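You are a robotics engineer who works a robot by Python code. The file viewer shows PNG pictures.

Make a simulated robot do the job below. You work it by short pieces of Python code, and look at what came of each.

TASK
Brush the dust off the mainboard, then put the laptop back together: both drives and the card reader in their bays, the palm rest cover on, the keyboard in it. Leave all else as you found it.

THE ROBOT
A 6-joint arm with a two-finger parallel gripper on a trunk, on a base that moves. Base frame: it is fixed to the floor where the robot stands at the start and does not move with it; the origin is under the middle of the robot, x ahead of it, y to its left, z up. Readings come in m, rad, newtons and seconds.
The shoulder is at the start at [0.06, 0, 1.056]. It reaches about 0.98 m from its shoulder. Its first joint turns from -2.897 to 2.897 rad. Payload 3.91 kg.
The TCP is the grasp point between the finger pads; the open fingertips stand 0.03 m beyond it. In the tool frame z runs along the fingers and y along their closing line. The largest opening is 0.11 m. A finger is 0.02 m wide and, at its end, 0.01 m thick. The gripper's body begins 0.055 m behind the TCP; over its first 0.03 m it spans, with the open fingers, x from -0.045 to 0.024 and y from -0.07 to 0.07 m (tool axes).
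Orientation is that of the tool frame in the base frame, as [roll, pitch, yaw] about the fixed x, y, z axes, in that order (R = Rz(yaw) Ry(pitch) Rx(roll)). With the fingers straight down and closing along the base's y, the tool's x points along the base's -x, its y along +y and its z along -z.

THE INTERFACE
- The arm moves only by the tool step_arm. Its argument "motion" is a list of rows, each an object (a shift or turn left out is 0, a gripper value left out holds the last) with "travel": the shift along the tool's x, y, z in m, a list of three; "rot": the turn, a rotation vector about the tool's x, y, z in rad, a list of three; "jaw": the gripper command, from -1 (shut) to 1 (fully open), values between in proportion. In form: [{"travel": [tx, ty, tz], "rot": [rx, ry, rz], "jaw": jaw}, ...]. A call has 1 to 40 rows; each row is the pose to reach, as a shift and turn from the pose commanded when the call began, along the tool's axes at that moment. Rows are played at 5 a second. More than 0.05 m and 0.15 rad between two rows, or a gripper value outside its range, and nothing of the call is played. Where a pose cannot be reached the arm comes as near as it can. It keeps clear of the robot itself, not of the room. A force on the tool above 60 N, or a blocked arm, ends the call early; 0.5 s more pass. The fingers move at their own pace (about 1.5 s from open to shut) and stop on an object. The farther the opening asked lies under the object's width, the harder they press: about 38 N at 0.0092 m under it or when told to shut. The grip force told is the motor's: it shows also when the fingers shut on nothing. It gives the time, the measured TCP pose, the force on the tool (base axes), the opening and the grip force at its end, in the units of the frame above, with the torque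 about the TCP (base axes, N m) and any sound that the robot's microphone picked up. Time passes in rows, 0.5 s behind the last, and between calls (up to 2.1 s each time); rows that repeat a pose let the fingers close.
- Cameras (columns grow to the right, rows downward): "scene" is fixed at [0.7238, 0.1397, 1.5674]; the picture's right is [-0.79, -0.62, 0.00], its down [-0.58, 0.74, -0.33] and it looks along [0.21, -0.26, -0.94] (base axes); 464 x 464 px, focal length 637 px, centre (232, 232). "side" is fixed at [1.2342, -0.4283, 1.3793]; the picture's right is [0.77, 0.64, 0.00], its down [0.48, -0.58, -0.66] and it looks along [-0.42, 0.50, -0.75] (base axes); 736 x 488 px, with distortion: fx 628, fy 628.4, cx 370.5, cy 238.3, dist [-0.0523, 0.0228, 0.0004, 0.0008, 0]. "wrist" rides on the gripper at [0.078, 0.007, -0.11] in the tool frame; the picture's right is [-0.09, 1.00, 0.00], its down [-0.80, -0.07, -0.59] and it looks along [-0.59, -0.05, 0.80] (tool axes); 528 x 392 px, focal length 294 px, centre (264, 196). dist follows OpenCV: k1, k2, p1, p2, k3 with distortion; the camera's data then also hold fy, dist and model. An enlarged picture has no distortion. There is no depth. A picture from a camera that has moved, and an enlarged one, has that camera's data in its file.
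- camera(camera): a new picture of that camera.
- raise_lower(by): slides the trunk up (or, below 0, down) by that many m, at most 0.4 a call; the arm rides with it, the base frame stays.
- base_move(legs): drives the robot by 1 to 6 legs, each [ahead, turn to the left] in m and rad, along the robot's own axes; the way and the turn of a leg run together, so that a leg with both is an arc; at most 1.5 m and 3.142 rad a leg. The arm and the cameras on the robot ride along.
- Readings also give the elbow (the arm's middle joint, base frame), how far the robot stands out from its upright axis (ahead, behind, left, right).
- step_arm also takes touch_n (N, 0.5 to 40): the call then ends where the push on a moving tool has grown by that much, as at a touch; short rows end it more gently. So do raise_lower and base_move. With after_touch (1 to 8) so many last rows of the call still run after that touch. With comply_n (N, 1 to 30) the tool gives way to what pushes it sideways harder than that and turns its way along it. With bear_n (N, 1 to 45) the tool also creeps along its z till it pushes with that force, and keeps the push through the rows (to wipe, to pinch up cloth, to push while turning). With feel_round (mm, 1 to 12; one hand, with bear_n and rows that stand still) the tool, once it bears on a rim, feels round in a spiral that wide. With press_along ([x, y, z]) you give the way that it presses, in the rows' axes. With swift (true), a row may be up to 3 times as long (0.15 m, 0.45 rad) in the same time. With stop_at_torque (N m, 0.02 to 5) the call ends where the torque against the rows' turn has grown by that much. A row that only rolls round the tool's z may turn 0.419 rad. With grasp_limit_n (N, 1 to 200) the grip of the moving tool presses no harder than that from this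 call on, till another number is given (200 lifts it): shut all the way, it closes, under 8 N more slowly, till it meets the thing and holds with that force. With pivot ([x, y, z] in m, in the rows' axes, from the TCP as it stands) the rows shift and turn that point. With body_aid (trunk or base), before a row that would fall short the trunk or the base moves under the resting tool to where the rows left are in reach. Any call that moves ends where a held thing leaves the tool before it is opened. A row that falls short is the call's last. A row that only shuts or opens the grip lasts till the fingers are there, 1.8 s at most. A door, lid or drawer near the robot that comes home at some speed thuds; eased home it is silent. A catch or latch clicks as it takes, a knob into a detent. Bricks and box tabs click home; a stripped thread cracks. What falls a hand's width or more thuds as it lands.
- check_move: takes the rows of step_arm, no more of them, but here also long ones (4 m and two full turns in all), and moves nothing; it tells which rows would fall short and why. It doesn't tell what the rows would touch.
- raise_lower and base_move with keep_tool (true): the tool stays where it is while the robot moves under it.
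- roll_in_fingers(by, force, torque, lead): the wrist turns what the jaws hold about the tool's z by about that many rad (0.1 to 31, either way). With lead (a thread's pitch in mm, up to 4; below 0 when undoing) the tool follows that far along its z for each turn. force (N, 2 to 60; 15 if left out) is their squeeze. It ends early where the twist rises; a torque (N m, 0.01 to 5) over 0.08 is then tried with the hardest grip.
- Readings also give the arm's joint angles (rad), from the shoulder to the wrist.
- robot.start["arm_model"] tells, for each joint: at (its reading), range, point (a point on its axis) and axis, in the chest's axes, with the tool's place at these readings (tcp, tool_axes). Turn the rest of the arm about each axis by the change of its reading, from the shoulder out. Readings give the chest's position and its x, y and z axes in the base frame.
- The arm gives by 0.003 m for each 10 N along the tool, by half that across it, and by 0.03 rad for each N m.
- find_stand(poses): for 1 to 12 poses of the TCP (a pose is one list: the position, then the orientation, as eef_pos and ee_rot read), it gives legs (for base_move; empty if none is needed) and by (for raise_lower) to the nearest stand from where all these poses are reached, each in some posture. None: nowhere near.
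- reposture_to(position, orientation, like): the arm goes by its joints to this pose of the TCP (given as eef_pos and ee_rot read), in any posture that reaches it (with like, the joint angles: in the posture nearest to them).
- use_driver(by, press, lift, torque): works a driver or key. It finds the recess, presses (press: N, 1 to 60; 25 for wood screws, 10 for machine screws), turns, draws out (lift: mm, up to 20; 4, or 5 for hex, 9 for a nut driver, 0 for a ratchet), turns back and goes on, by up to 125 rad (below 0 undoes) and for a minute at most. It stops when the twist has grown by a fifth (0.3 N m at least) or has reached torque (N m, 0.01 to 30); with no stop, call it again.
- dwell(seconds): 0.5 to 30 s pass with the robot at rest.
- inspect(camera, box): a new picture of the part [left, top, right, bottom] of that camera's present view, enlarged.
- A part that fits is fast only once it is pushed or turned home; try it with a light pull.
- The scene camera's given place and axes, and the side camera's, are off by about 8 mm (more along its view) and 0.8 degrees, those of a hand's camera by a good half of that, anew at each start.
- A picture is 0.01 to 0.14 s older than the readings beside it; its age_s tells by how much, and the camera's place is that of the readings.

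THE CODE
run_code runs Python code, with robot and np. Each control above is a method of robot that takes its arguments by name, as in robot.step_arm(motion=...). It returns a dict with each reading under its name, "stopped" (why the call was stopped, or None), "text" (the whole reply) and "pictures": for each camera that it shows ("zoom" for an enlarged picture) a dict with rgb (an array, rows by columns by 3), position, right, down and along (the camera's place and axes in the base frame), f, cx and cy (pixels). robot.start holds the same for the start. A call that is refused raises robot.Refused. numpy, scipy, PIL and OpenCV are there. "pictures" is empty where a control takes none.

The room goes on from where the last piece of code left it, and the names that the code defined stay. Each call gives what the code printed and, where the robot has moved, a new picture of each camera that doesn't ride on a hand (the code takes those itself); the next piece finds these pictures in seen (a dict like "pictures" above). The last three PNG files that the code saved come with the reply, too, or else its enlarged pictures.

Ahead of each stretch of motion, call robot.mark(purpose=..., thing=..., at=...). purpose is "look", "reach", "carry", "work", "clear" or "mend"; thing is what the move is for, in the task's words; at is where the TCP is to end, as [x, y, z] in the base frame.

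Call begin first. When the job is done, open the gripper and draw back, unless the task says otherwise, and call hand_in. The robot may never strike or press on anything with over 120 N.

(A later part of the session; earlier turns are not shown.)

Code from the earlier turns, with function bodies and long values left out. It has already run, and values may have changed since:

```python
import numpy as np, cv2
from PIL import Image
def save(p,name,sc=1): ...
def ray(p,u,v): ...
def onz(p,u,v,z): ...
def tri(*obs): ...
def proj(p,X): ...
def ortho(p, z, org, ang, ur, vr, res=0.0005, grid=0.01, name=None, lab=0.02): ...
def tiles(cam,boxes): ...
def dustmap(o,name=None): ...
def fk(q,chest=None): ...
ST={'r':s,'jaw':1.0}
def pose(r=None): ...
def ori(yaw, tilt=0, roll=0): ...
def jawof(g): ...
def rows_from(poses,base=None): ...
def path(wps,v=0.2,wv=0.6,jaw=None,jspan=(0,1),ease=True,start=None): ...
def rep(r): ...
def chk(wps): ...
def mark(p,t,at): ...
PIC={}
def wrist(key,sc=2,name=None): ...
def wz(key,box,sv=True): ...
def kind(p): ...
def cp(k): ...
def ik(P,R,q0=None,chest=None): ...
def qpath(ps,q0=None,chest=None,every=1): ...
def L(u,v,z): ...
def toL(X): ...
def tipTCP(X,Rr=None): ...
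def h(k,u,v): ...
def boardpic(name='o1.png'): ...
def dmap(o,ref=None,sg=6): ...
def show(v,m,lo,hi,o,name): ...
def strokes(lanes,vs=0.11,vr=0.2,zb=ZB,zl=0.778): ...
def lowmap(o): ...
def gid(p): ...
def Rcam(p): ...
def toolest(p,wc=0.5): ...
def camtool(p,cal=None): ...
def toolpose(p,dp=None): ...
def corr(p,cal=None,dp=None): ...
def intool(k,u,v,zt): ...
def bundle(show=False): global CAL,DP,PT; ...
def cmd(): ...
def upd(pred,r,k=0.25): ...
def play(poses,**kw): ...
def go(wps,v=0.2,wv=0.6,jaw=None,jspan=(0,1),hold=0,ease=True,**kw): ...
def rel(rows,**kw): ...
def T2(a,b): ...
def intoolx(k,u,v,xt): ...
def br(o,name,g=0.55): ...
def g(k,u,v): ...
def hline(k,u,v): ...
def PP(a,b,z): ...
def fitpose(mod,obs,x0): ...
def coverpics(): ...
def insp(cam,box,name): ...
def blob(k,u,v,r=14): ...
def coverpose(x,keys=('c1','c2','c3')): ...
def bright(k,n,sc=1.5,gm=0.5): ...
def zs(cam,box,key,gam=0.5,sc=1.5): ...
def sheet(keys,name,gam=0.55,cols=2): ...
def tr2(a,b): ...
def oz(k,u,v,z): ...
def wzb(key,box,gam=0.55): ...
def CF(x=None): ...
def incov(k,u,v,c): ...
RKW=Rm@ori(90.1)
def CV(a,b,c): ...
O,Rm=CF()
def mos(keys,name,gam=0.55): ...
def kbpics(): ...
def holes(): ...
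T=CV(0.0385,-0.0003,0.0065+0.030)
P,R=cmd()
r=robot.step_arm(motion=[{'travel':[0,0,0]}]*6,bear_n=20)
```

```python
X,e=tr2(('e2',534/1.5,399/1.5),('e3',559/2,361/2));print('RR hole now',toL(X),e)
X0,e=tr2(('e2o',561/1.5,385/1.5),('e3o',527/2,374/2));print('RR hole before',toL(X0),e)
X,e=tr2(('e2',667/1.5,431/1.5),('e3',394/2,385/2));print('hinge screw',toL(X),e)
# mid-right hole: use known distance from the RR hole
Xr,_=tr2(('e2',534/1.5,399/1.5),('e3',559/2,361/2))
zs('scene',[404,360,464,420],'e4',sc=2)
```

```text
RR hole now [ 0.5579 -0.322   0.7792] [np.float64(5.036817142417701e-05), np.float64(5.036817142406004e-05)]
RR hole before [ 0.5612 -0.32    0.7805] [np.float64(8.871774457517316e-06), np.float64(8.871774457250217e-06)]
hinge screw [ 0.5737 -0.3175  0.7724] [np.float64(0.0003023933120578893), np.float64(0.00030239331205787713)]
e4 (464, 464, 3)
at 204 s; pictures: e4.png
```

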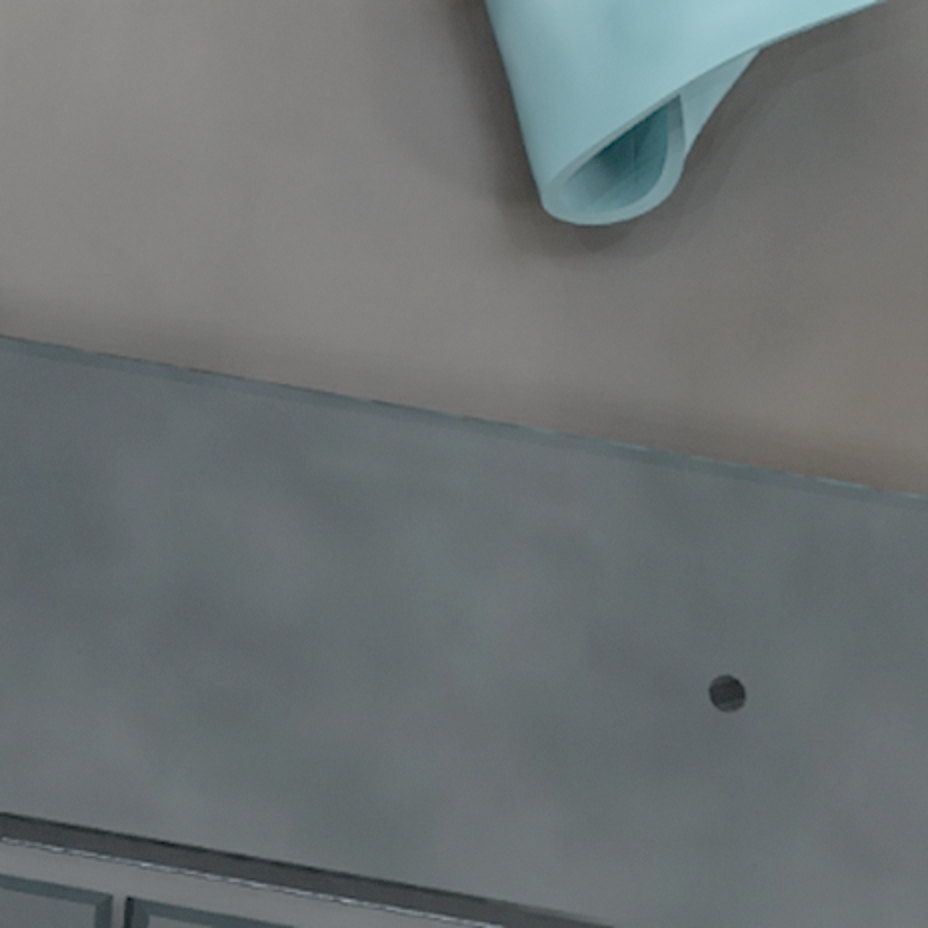

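```python
X,e=tr2(('e1',972/1.5,368/1.5),('e4',727/2,693/2));print('MR hole now',toL(X),e)
print('MR before (model)',toL(O+Rm@[0.018,-0.170,0.0042]),'RR before',toL(O+Rm@[0.112,-0.170,0.0042]),'RL',toL(O+Rm@[0.112,0.170,0.0042]))
coverpics()
zs('side',[150,5,290,97],'e5')
```

```text
MR hole now [ 0.4639 -0.3217  0.7786] [np.float64(9.765413862393262e-05), np.float64(9.765413862388963e-05)]
MR before (model) [ 0.4673 -0.3216  0.7796] RR before [ 0.5613 -0.3221  0.7805] RL [0.563  0.0179 0.7802]
e5 (486, 736, 3)
at 204 s; pictures: z2.png, z3.png, e5.png
```

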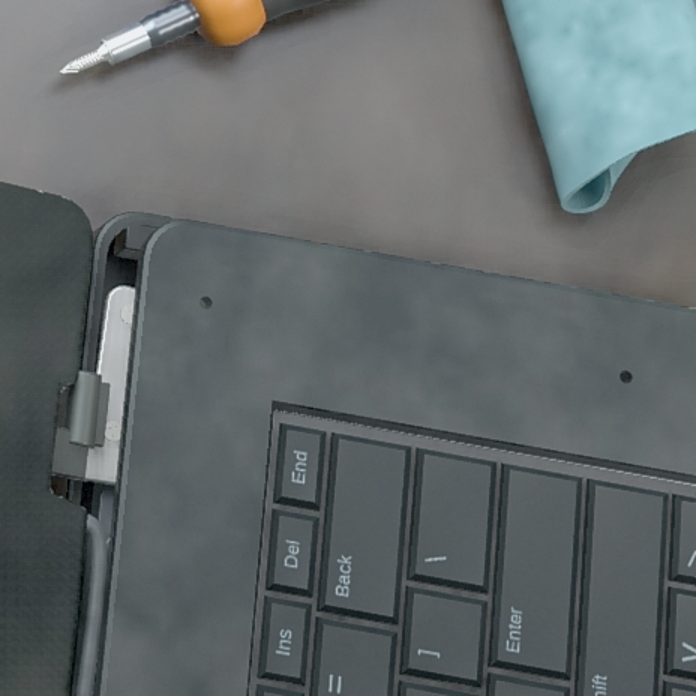

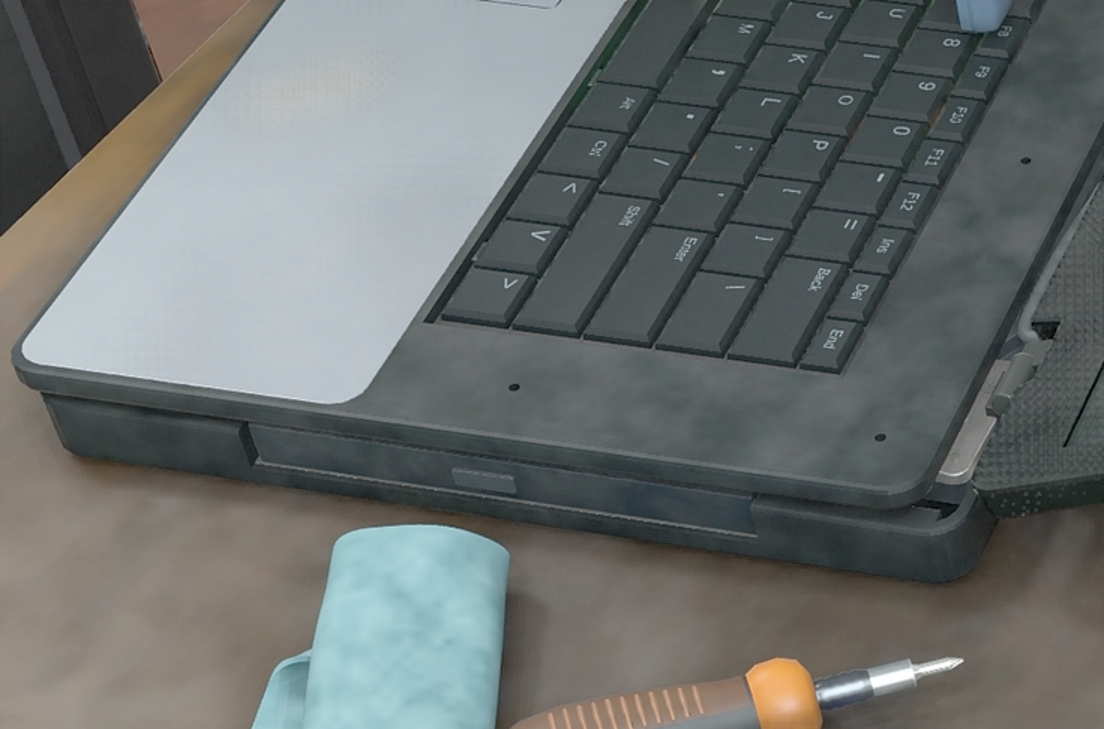

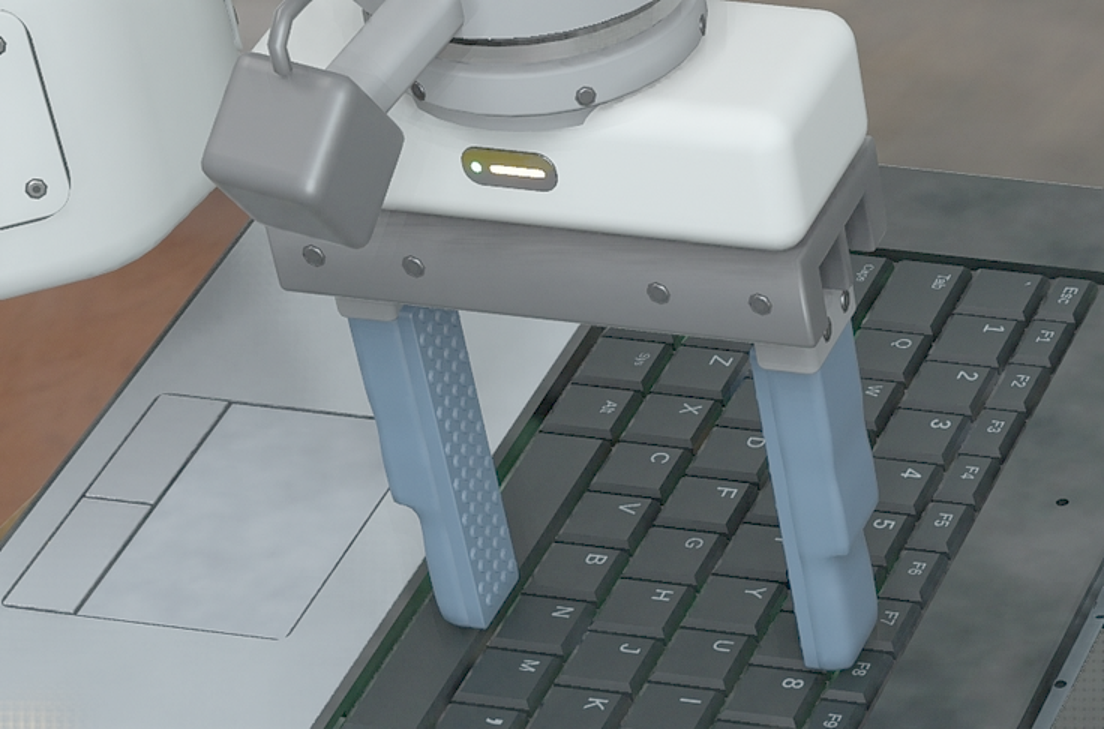

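```python
sheet(['w22','w21b','zk22','zk23'],'o1.png',gam=0.7)
sheet(['w29a','zk29','w15a','w15b'],'o2.png',gam=0.7)
sheet(['w17','w18a','zk17','w20'],'o3.png',gam=0.7)
```

```text
at 204 s; pictures: o1.png, o2.png, o3.png
```

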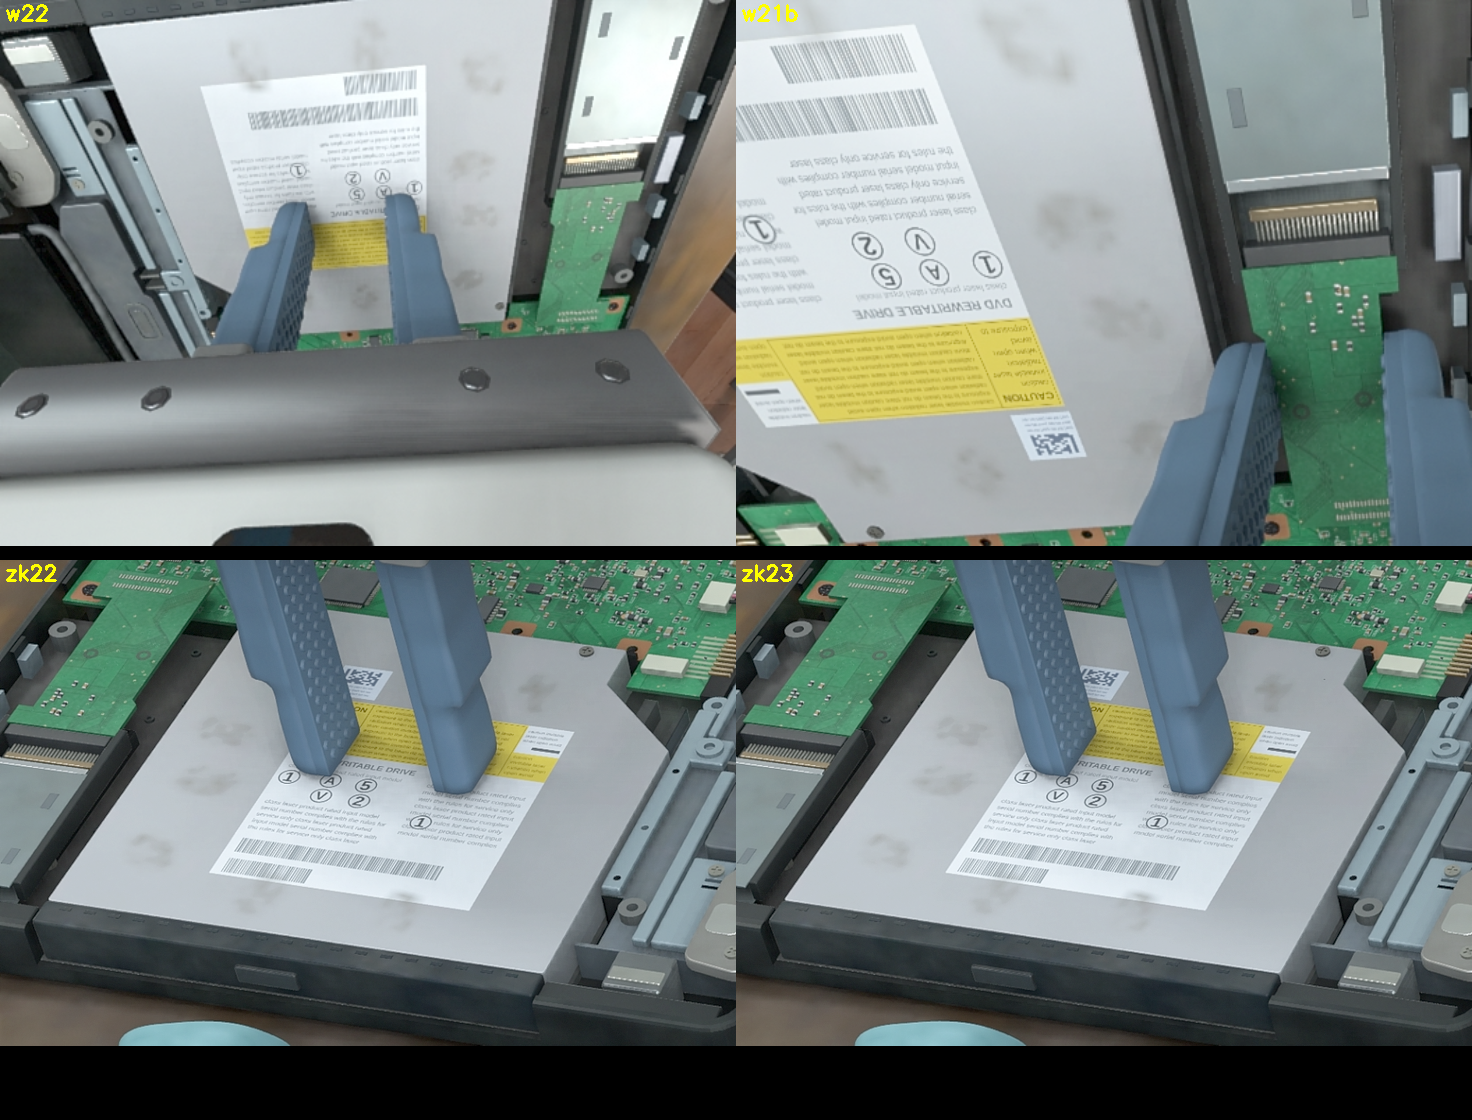

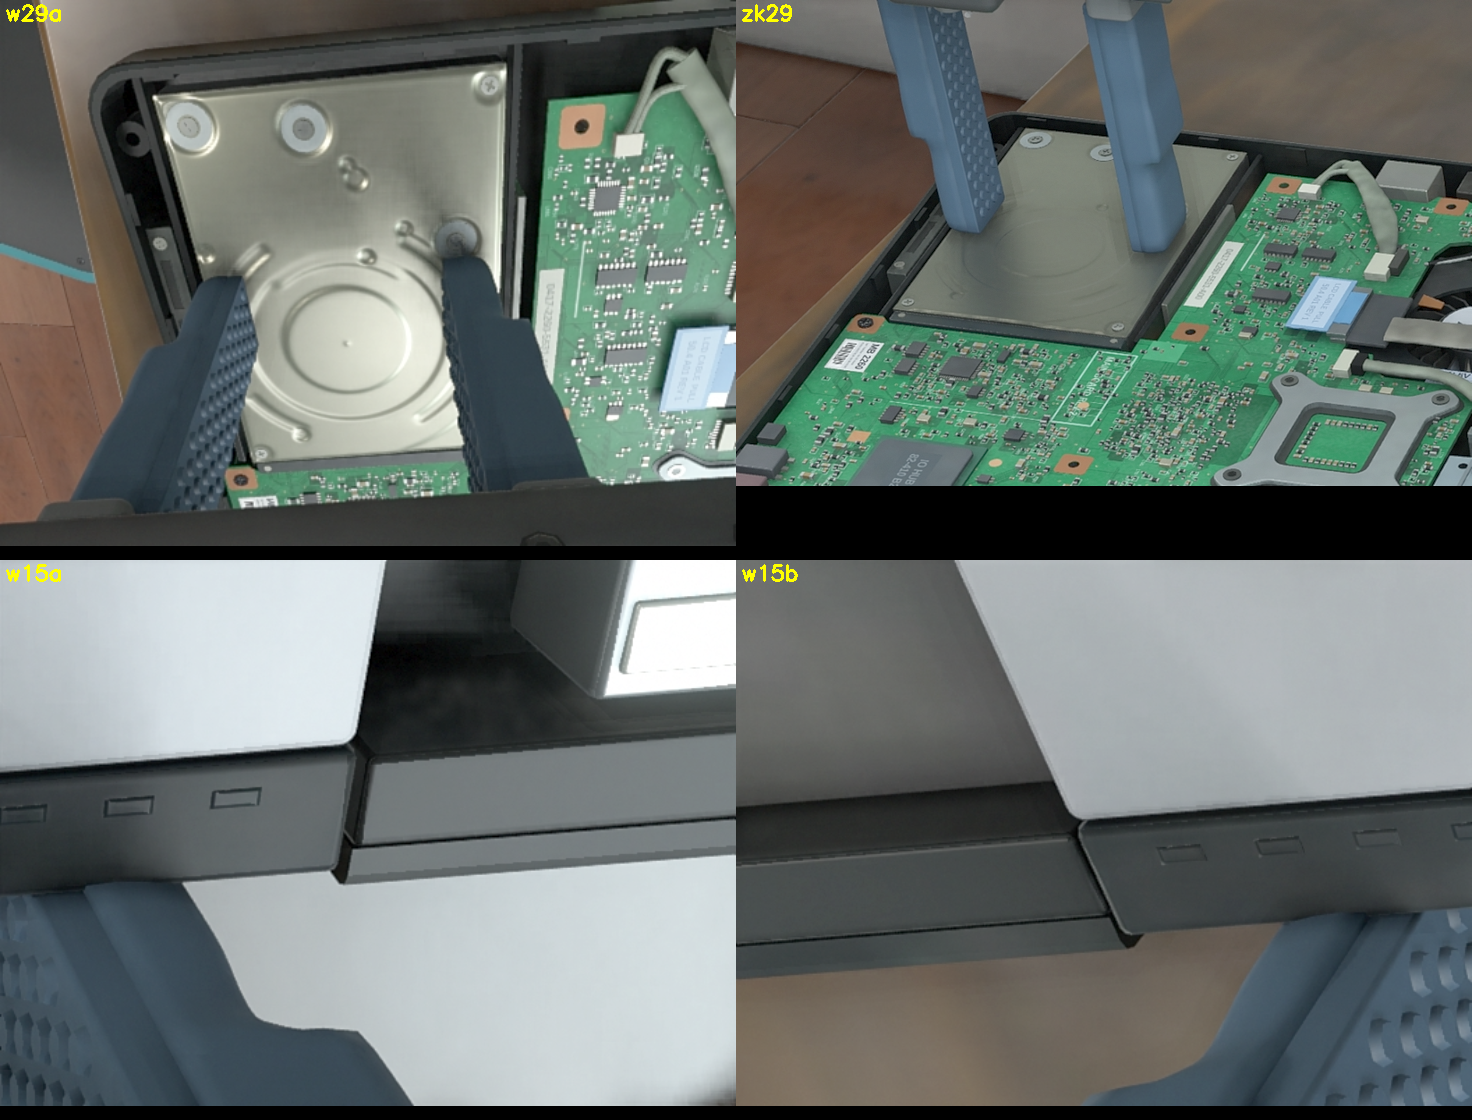

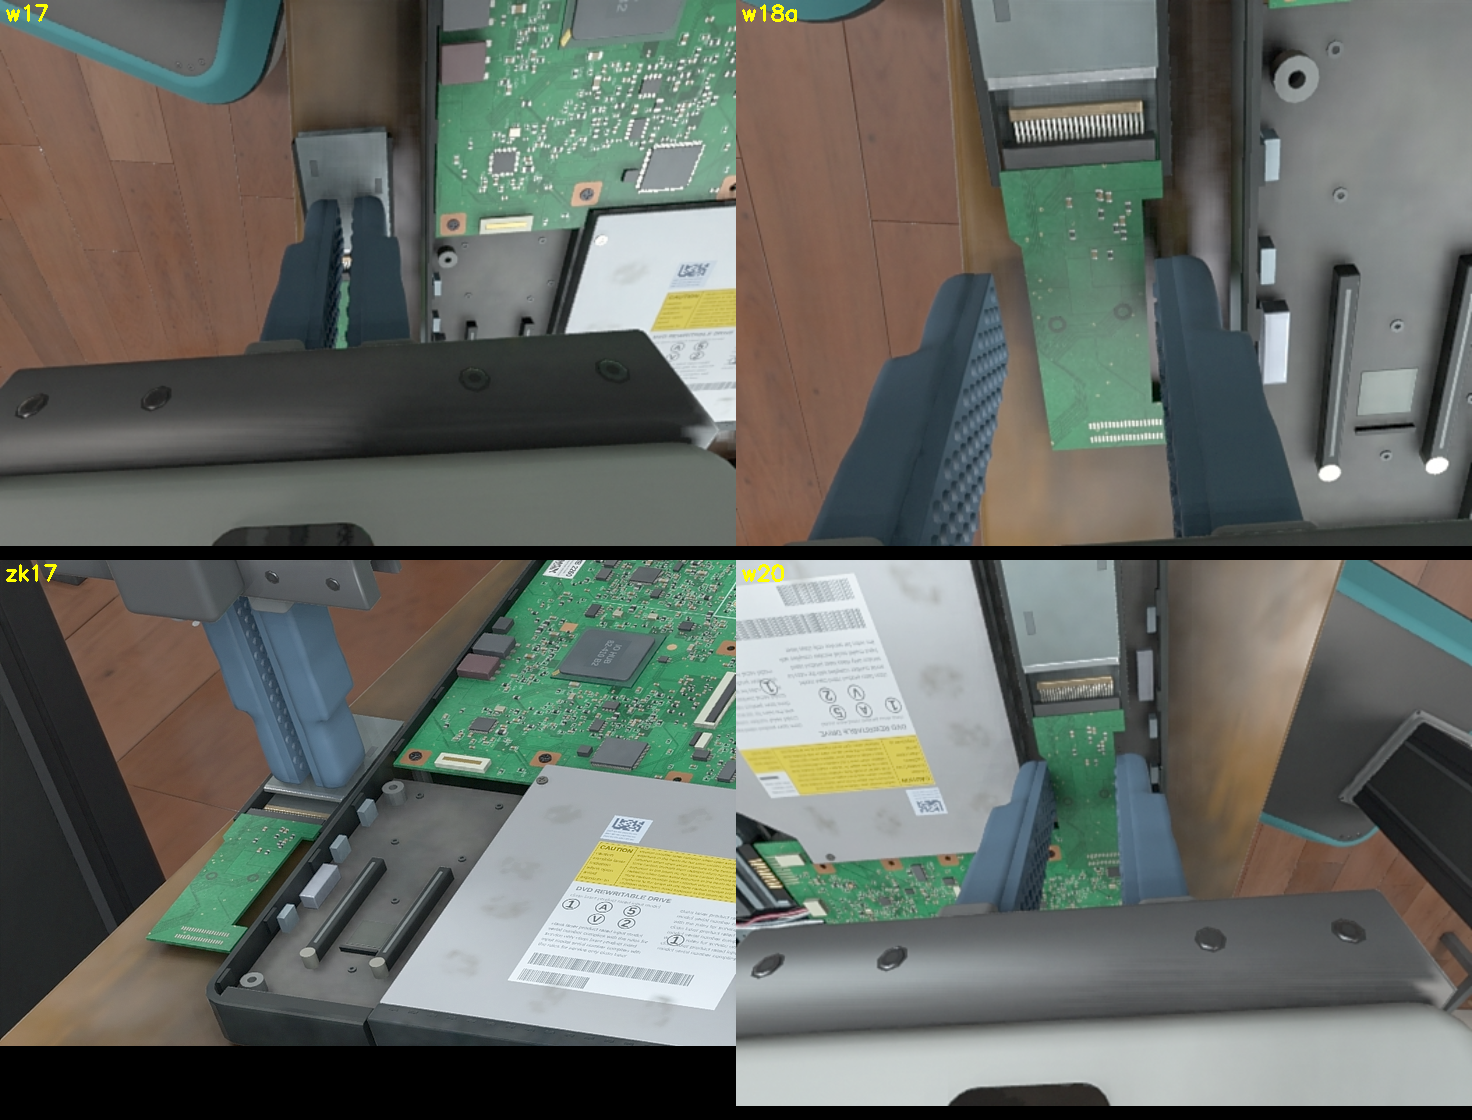

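```python
def up(k,box,name,sc):
    im=(255*(PIC[k]['rgb']/255.)**0.7).astype(np.uint8)[box[1]:box[3],box[0]:box[2]]
    Image.fromarray(cv2.resize(im,None,fx=sc,fy=sc,interpolation=cv2.INTER_CUBIC)).save(name)
up('w21b',(300,0,528,392),'o1.png',3);up('zk22',(0,0,260,400),'o2.png',3);up('l2',(60,0,600,400),'o3.png',2)
```

```text
at 204 s; pictures: o1.png, o2.png, o3.png
```

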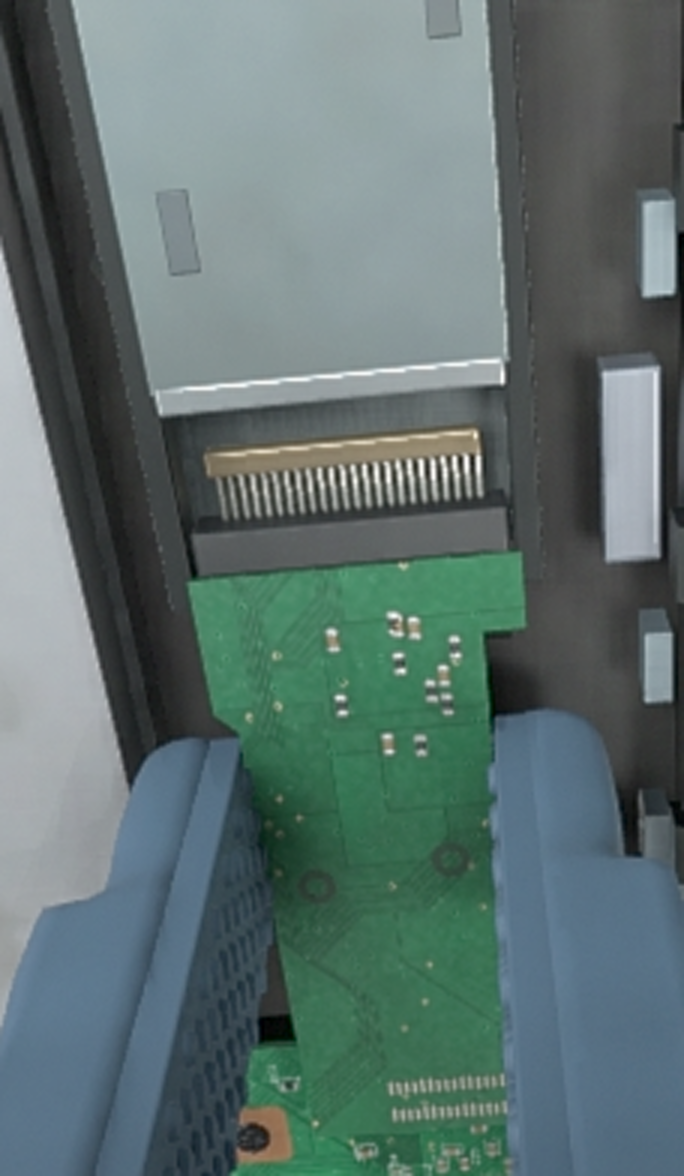

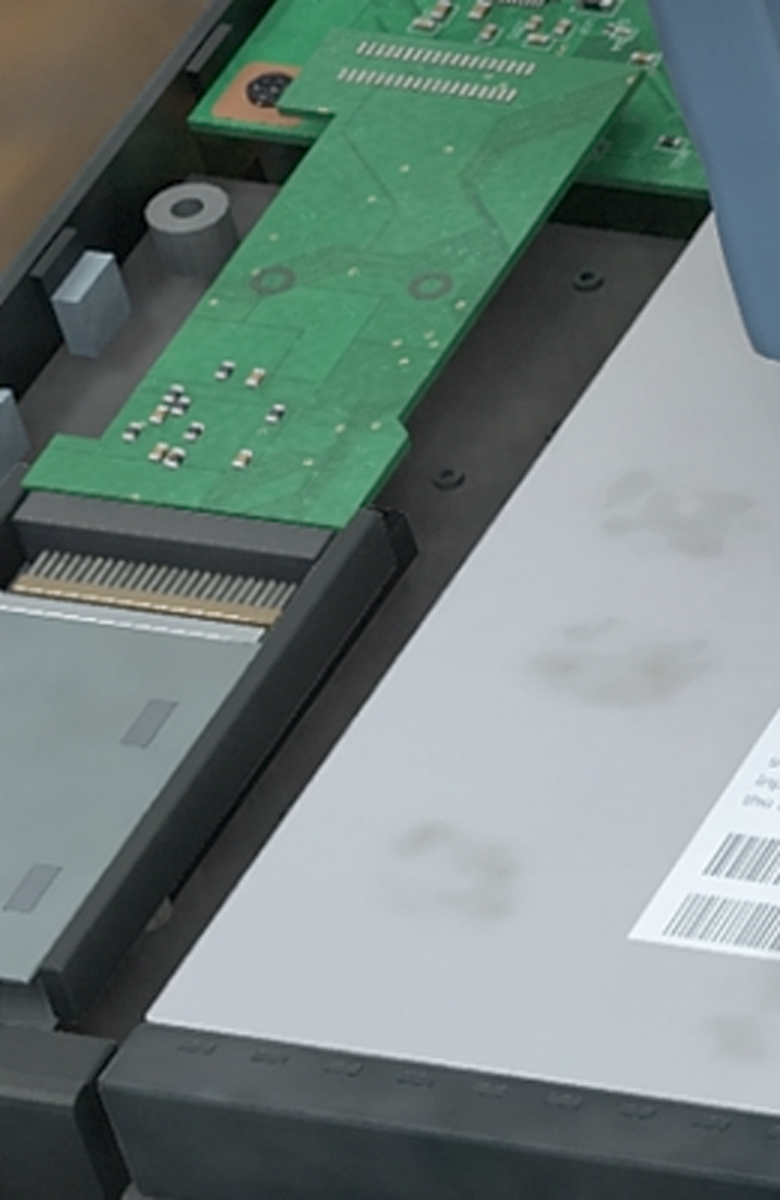

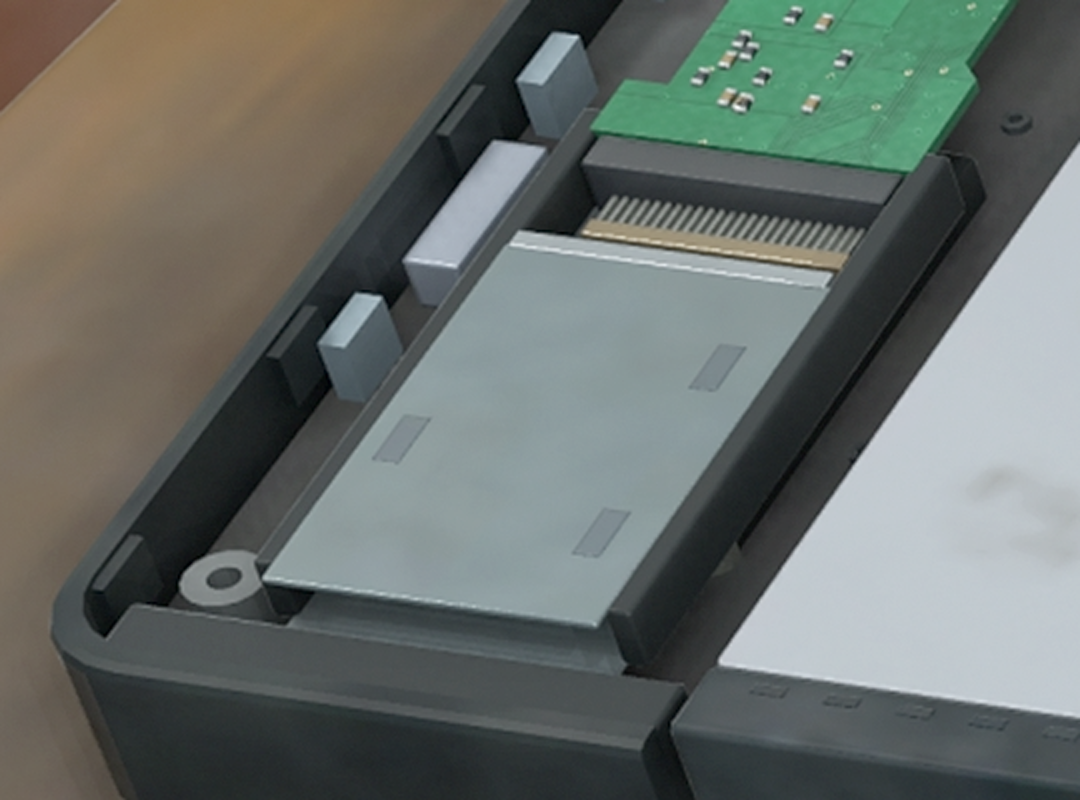

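```python
def w(u,v): return ('w21b',300+u/3,v/3)
def s22(u,v): return ('zk22',u/3,v/3)
def sl(u,v): return ('l2',60+u/2,v/2)
for n,a,b in [('pcb rear corner',w(189,581),s22(343,527)),('pcb front corner',w(522,551),s22(22,485)),('ring1',w(317,886),s22(431,286)),('ring2',w(450,859),s22(272,281)),('cage mark',w(178,232),s22(150,722)),('via far',w(315,1124),s22(632,78)),('mb screw',w(254,1138),('zk22',516,71)),('cage mark l2',w(178,232),sl(717,367)),('comp',w(332,640),sl(811,104)),('block',w(602,362),sl(404,260))]:
    X,e=tr2(a,b);print(n,toL(X),np.round(e,4))
# cover underside plane now
A=np.array([[0.5579,-0.322,1],[0.4639,-0.3217,1],[0.5591,0.018,1]]);zc=np.linalg.solve(A,np.array([0.7792,0.7786,0.7802])-0.008)
for u,v in [(0.37,-0.32),(0.37,-0.26),(0.37,-0.20),(0.34,-0.33),(0.34,0.03),(0.57,-0.31),(0.57,0.01),(0.46,-0.3)]: print(u,v,round(zc@[u,v,1],4))
```

```text
pcb rear corner [ 0.3884 -0.2683  0.7714] [0.0001 0.0001]
pcb front corner [ 0.3584 -0.2684  0.7712] [0.0001 0.0001]
ring1 [ 0.3813 -0.2353  0.7714] [0. 0.]
ring2 [ 0.3674 -0.2375  0.7715] [0. 0.]
cage mark [ 0.3839 -0.2964  0.7716] [0.0001 0.0001]
via far [ 0.386  -0.2032  0.7714] [0. 0.]
mb screw [ 0.4183 -0.115   0.6864] [0.0095 0.0095]
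cage mark l2 [ 0.3839 -0.2965  0.7716] [0. 0.]
comp [ 0.3762 -0.262   0.7719] [0. 0.]
block [ 0.3496 -0.2843  0.7688] [0.0015 0.0015]
0.37 -0.32 0.77
0.37 -0.26 0.7702
0.37 -0.2 0.7704
0.34 -0.33 0.7698
0.34 0.03 0.7708
0.57 -0.31 0.7713
0.57 0.01 0.7722
0.46 -0.3 0.7706
at 204 s; pictures: none, as the robot has not moved
```

```python
for k in ['h1','h2','h3','kb7a','kb7b']: PIC[k+'_p']=PIC[k]
mark('work','palm rest cover',CV(0.0405,0,0.034))
rows=[{'travel':[0,y,0]} for y in (0,0,0,-0.001,-0.002,-0.003,-0.003)]
r=robot.step_arm(motion=rows,bear_n=8);ST['r']=r;rep(r);print(Rm.T@(pose()[0]-O),Rm.T@np.array(r['wrist_force']))
kbpics();hs=holes()
```

```text
t 205.2 pos [0.5036, 0.095, 0.8099] rot [-3.137, 0.0, -1.083] F [-5.6, -1.0, 10.7] T [0.14, -0.02, 0.06] gap 0.0689 gf 0.0 stop None
   q [-0.791, 0.569, 0.0, 2.398, 0.007, 0.171, -1.682] chest [0.1254, -0.0123, 1.0554]
   > joints allow a turn about the tool's z of: [4.712, -1.396]
[ 0.0394 -0.0009  0.0345] [-5.3185  1.7085 10.7538]
h1 (486, 736, 3)
h3 (464, 464, 3)
h2 (486, 736, 3)
RR [-2.4 -1.5]
MR [-2.4 -1.2]
R2 [-2.8 -1.2]
RL [-3.8  0.3]
at 205 s; pictures: scene, side, m1.png, m2.png, m3.png
```

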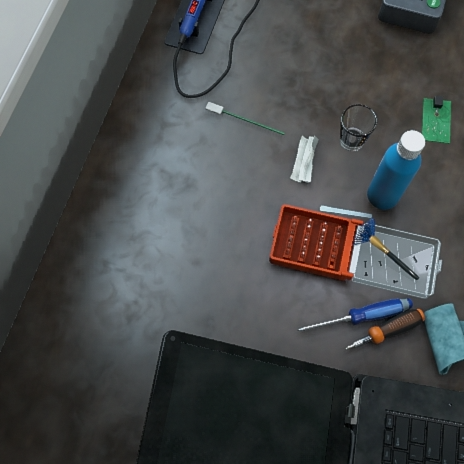

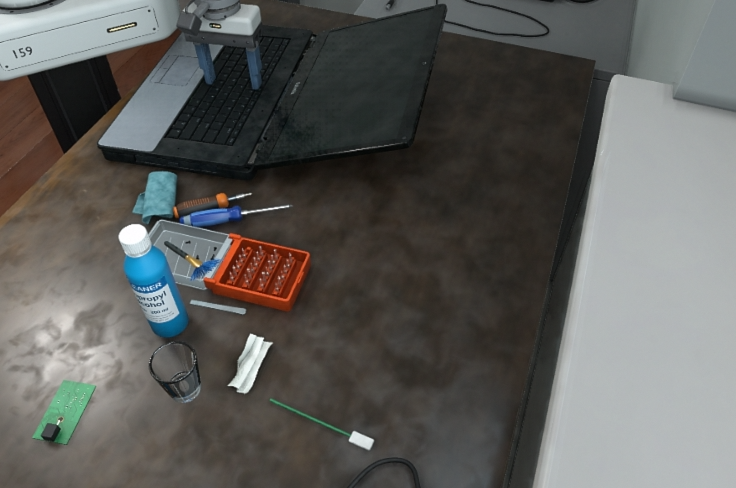

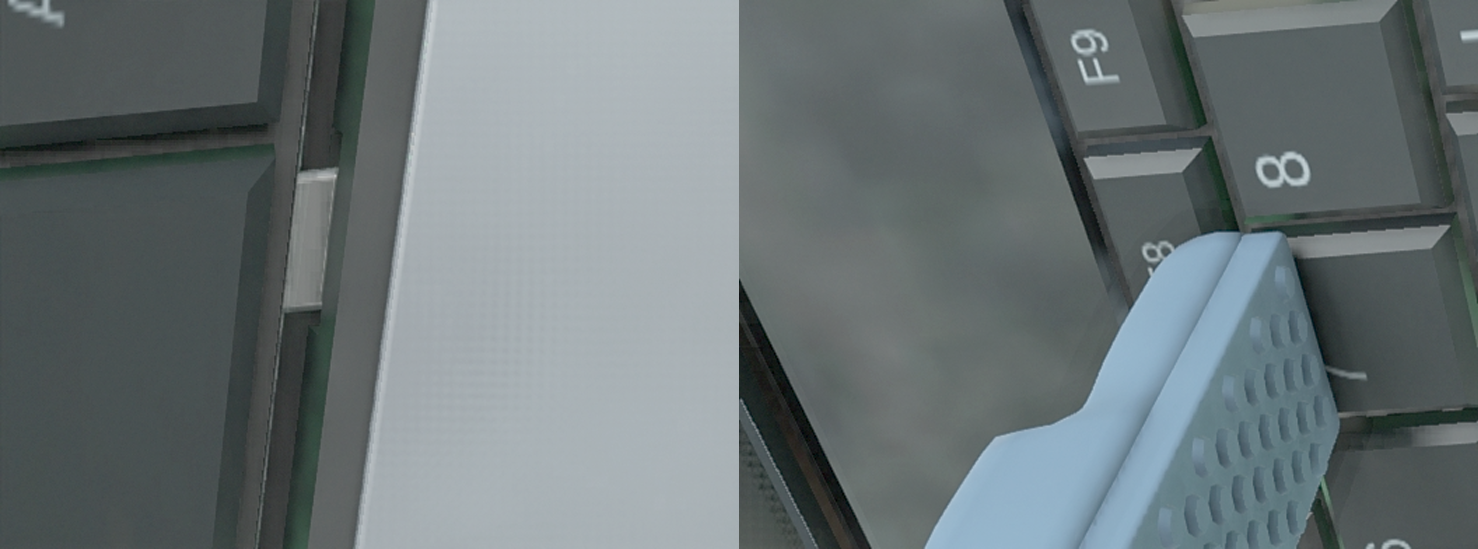

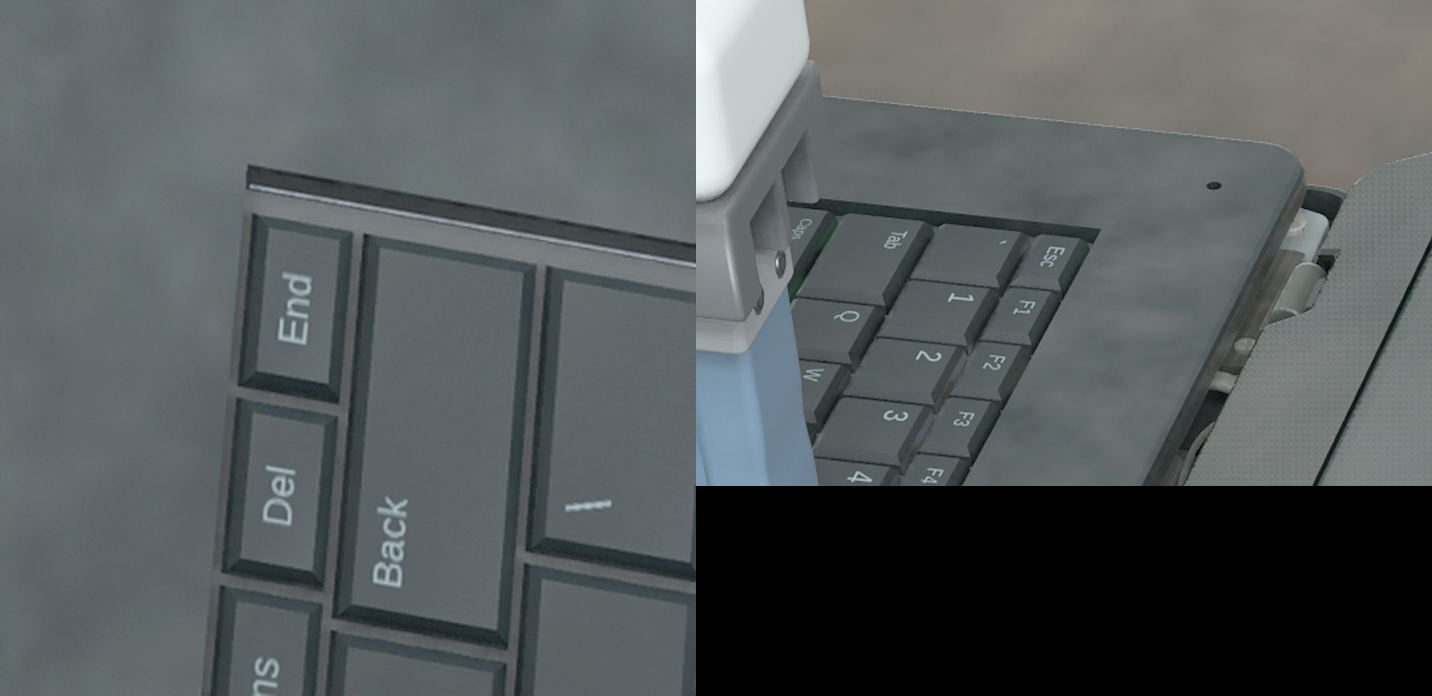

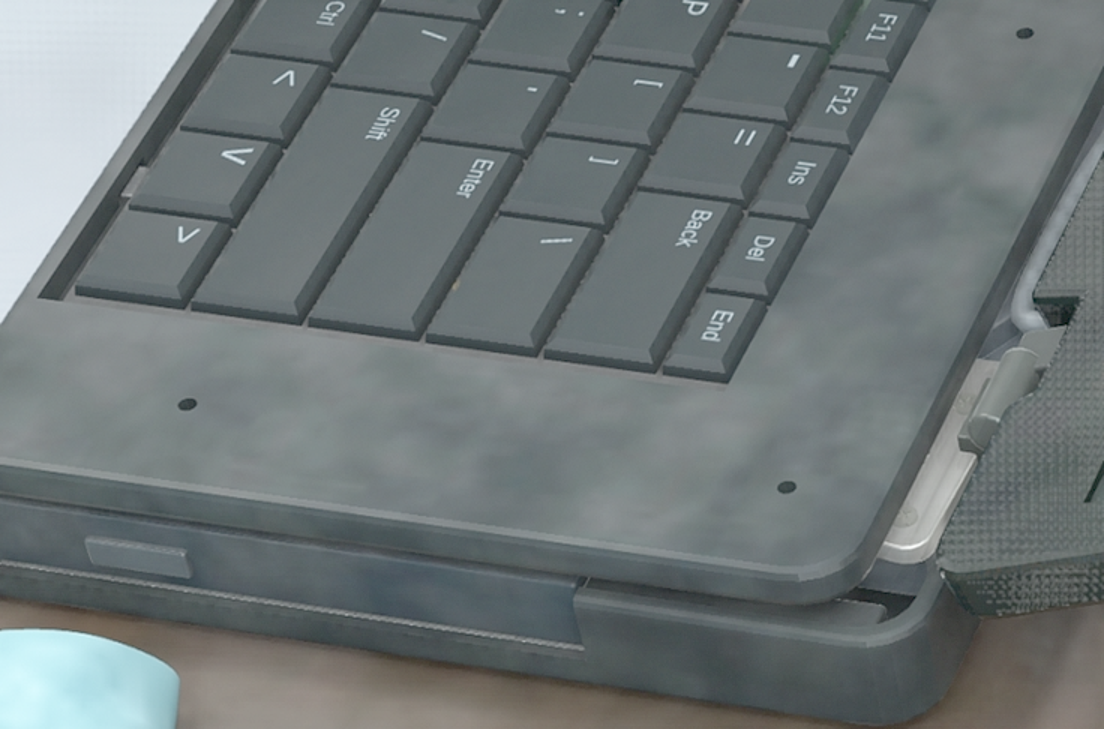

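```python
mark('work','palm rest cover',CV(0.042,0,0.034))
rows=[{'travel':[0,y,0]} for y in (-0.001,-0.002,-0.0025,-0.0025)]
r=robot.step_arm(motion=rows,bear_n=9);ST['r']=r;rep(r);print(Rm.T@(pose()[0]-O),Rm.T@np.array(r['wrist_force']))
kbpics();hs=holes()
```

```text
t 206.3 pos [0.5069, 0.0962, 0.8098] rot [-3.137, 0.0, -1.081] F [-3.9, -2.1, 6.5] T [0.03, 0.05, 0.04] gap 0.0697 gf 0.2 stop None
   q [-0.792, 0.569, 0.0, 2.389, 0.002, 0.178, -1.677] chest [0.1257, -0.0121, 1.0553]
   > joints allow a turn about the tool's z of: [4.712, -1.396]
[ 0.0429 -0.0013  0.0343] [-4.3659 -0.0519  6.5427]
h1 (486, 736, 3)
h3 (464, 464, 3)
h2 (486, 736, 3)
RR [-2.6 -1.7]
MR [-2.7 -1. ]
R2 [-2.8 -1.3]
RL [-3.3  0.3]
at 206 s; pictures: scene, side, m1.png, m2.png, m3.png
```

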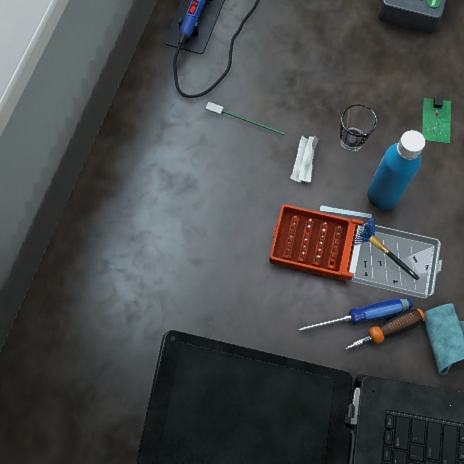

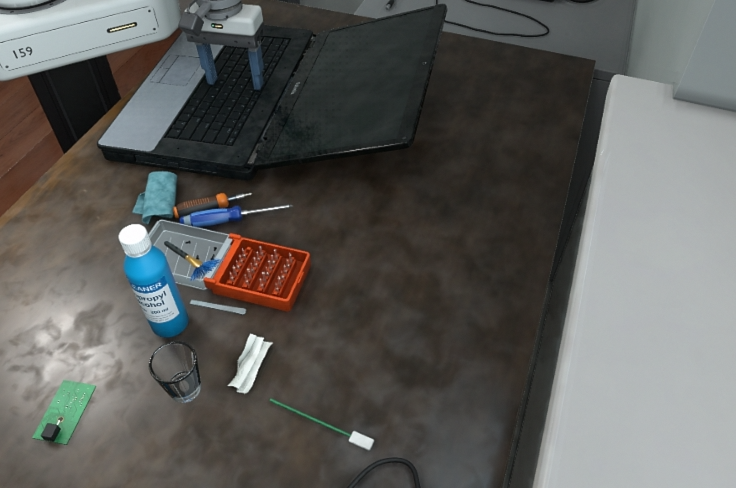

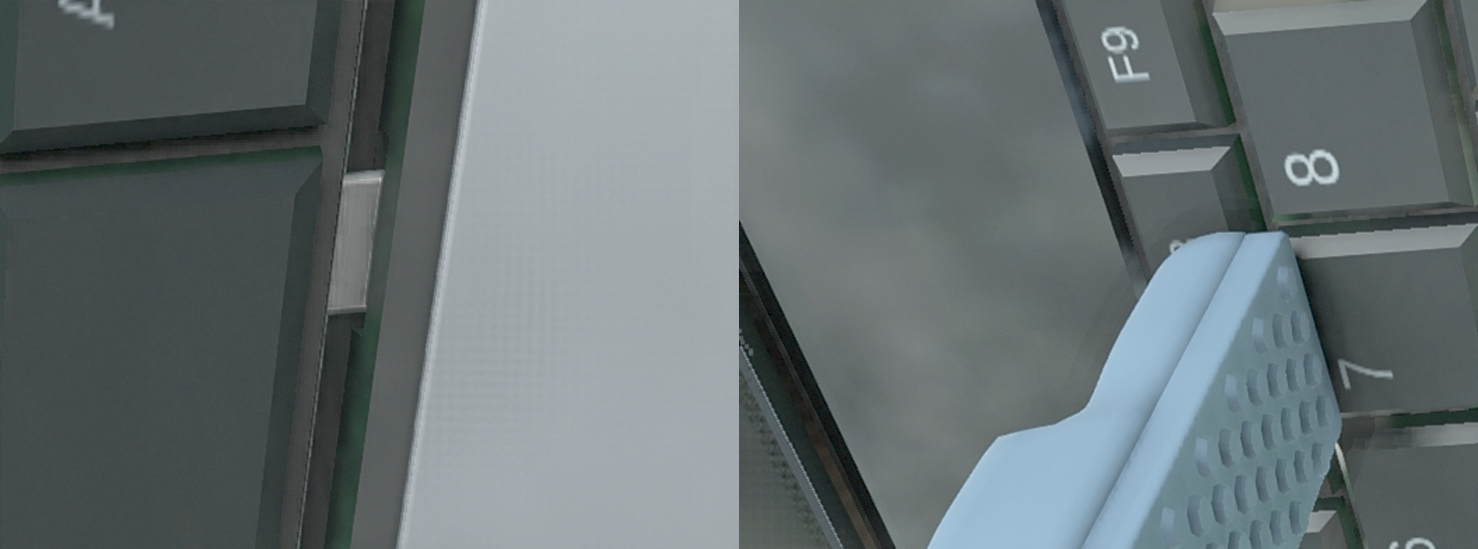

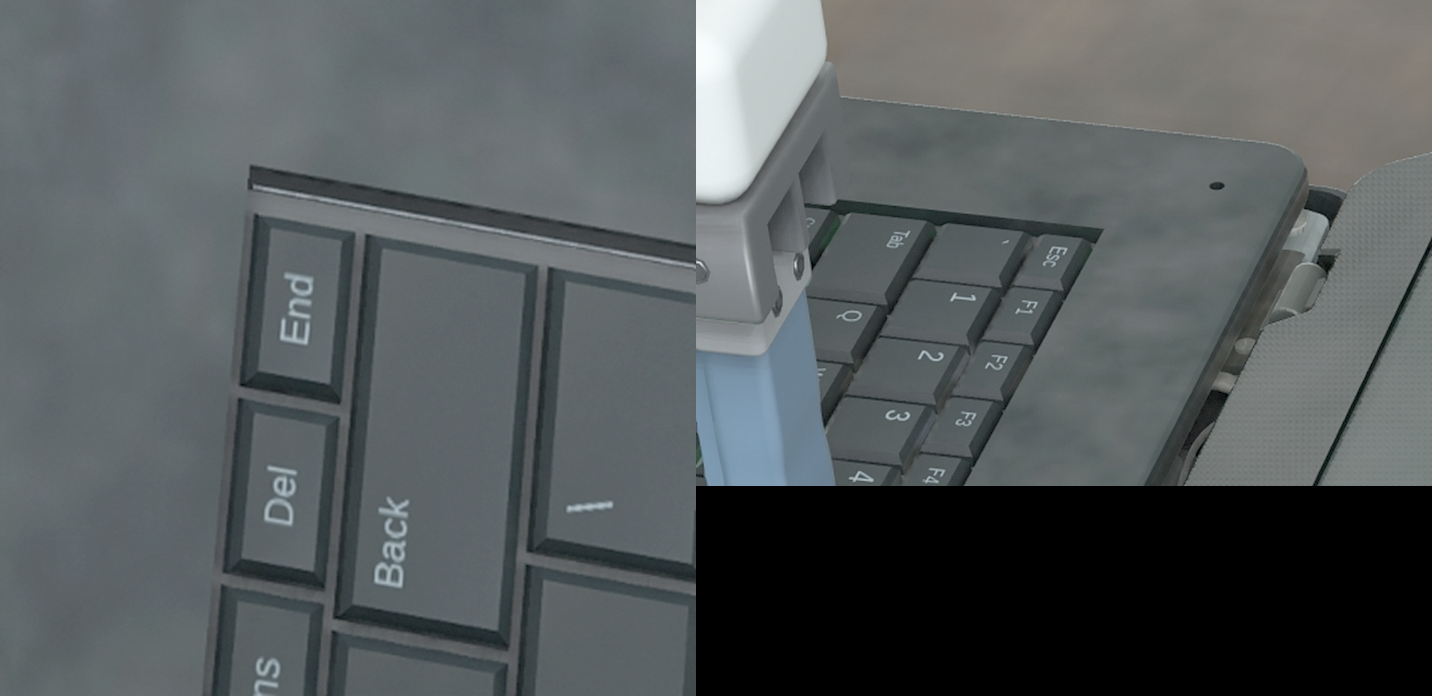

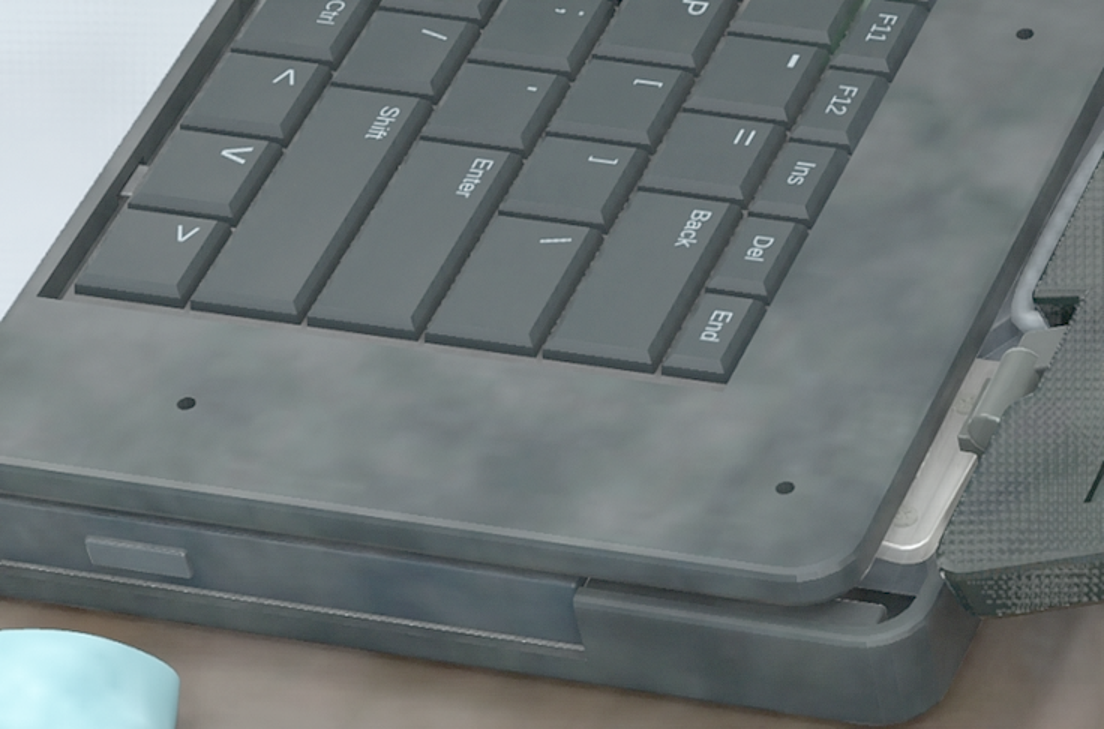

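```python
up('zk17',(130,150,560,450),'o1.png',3);up('w18a',(130,0,528,392),'o2.png',3);up('w17',(200,100,460,260),'o3.png',5)
```

```text
at 206 s; pictures: o1.png, o2.png, o3.png
```

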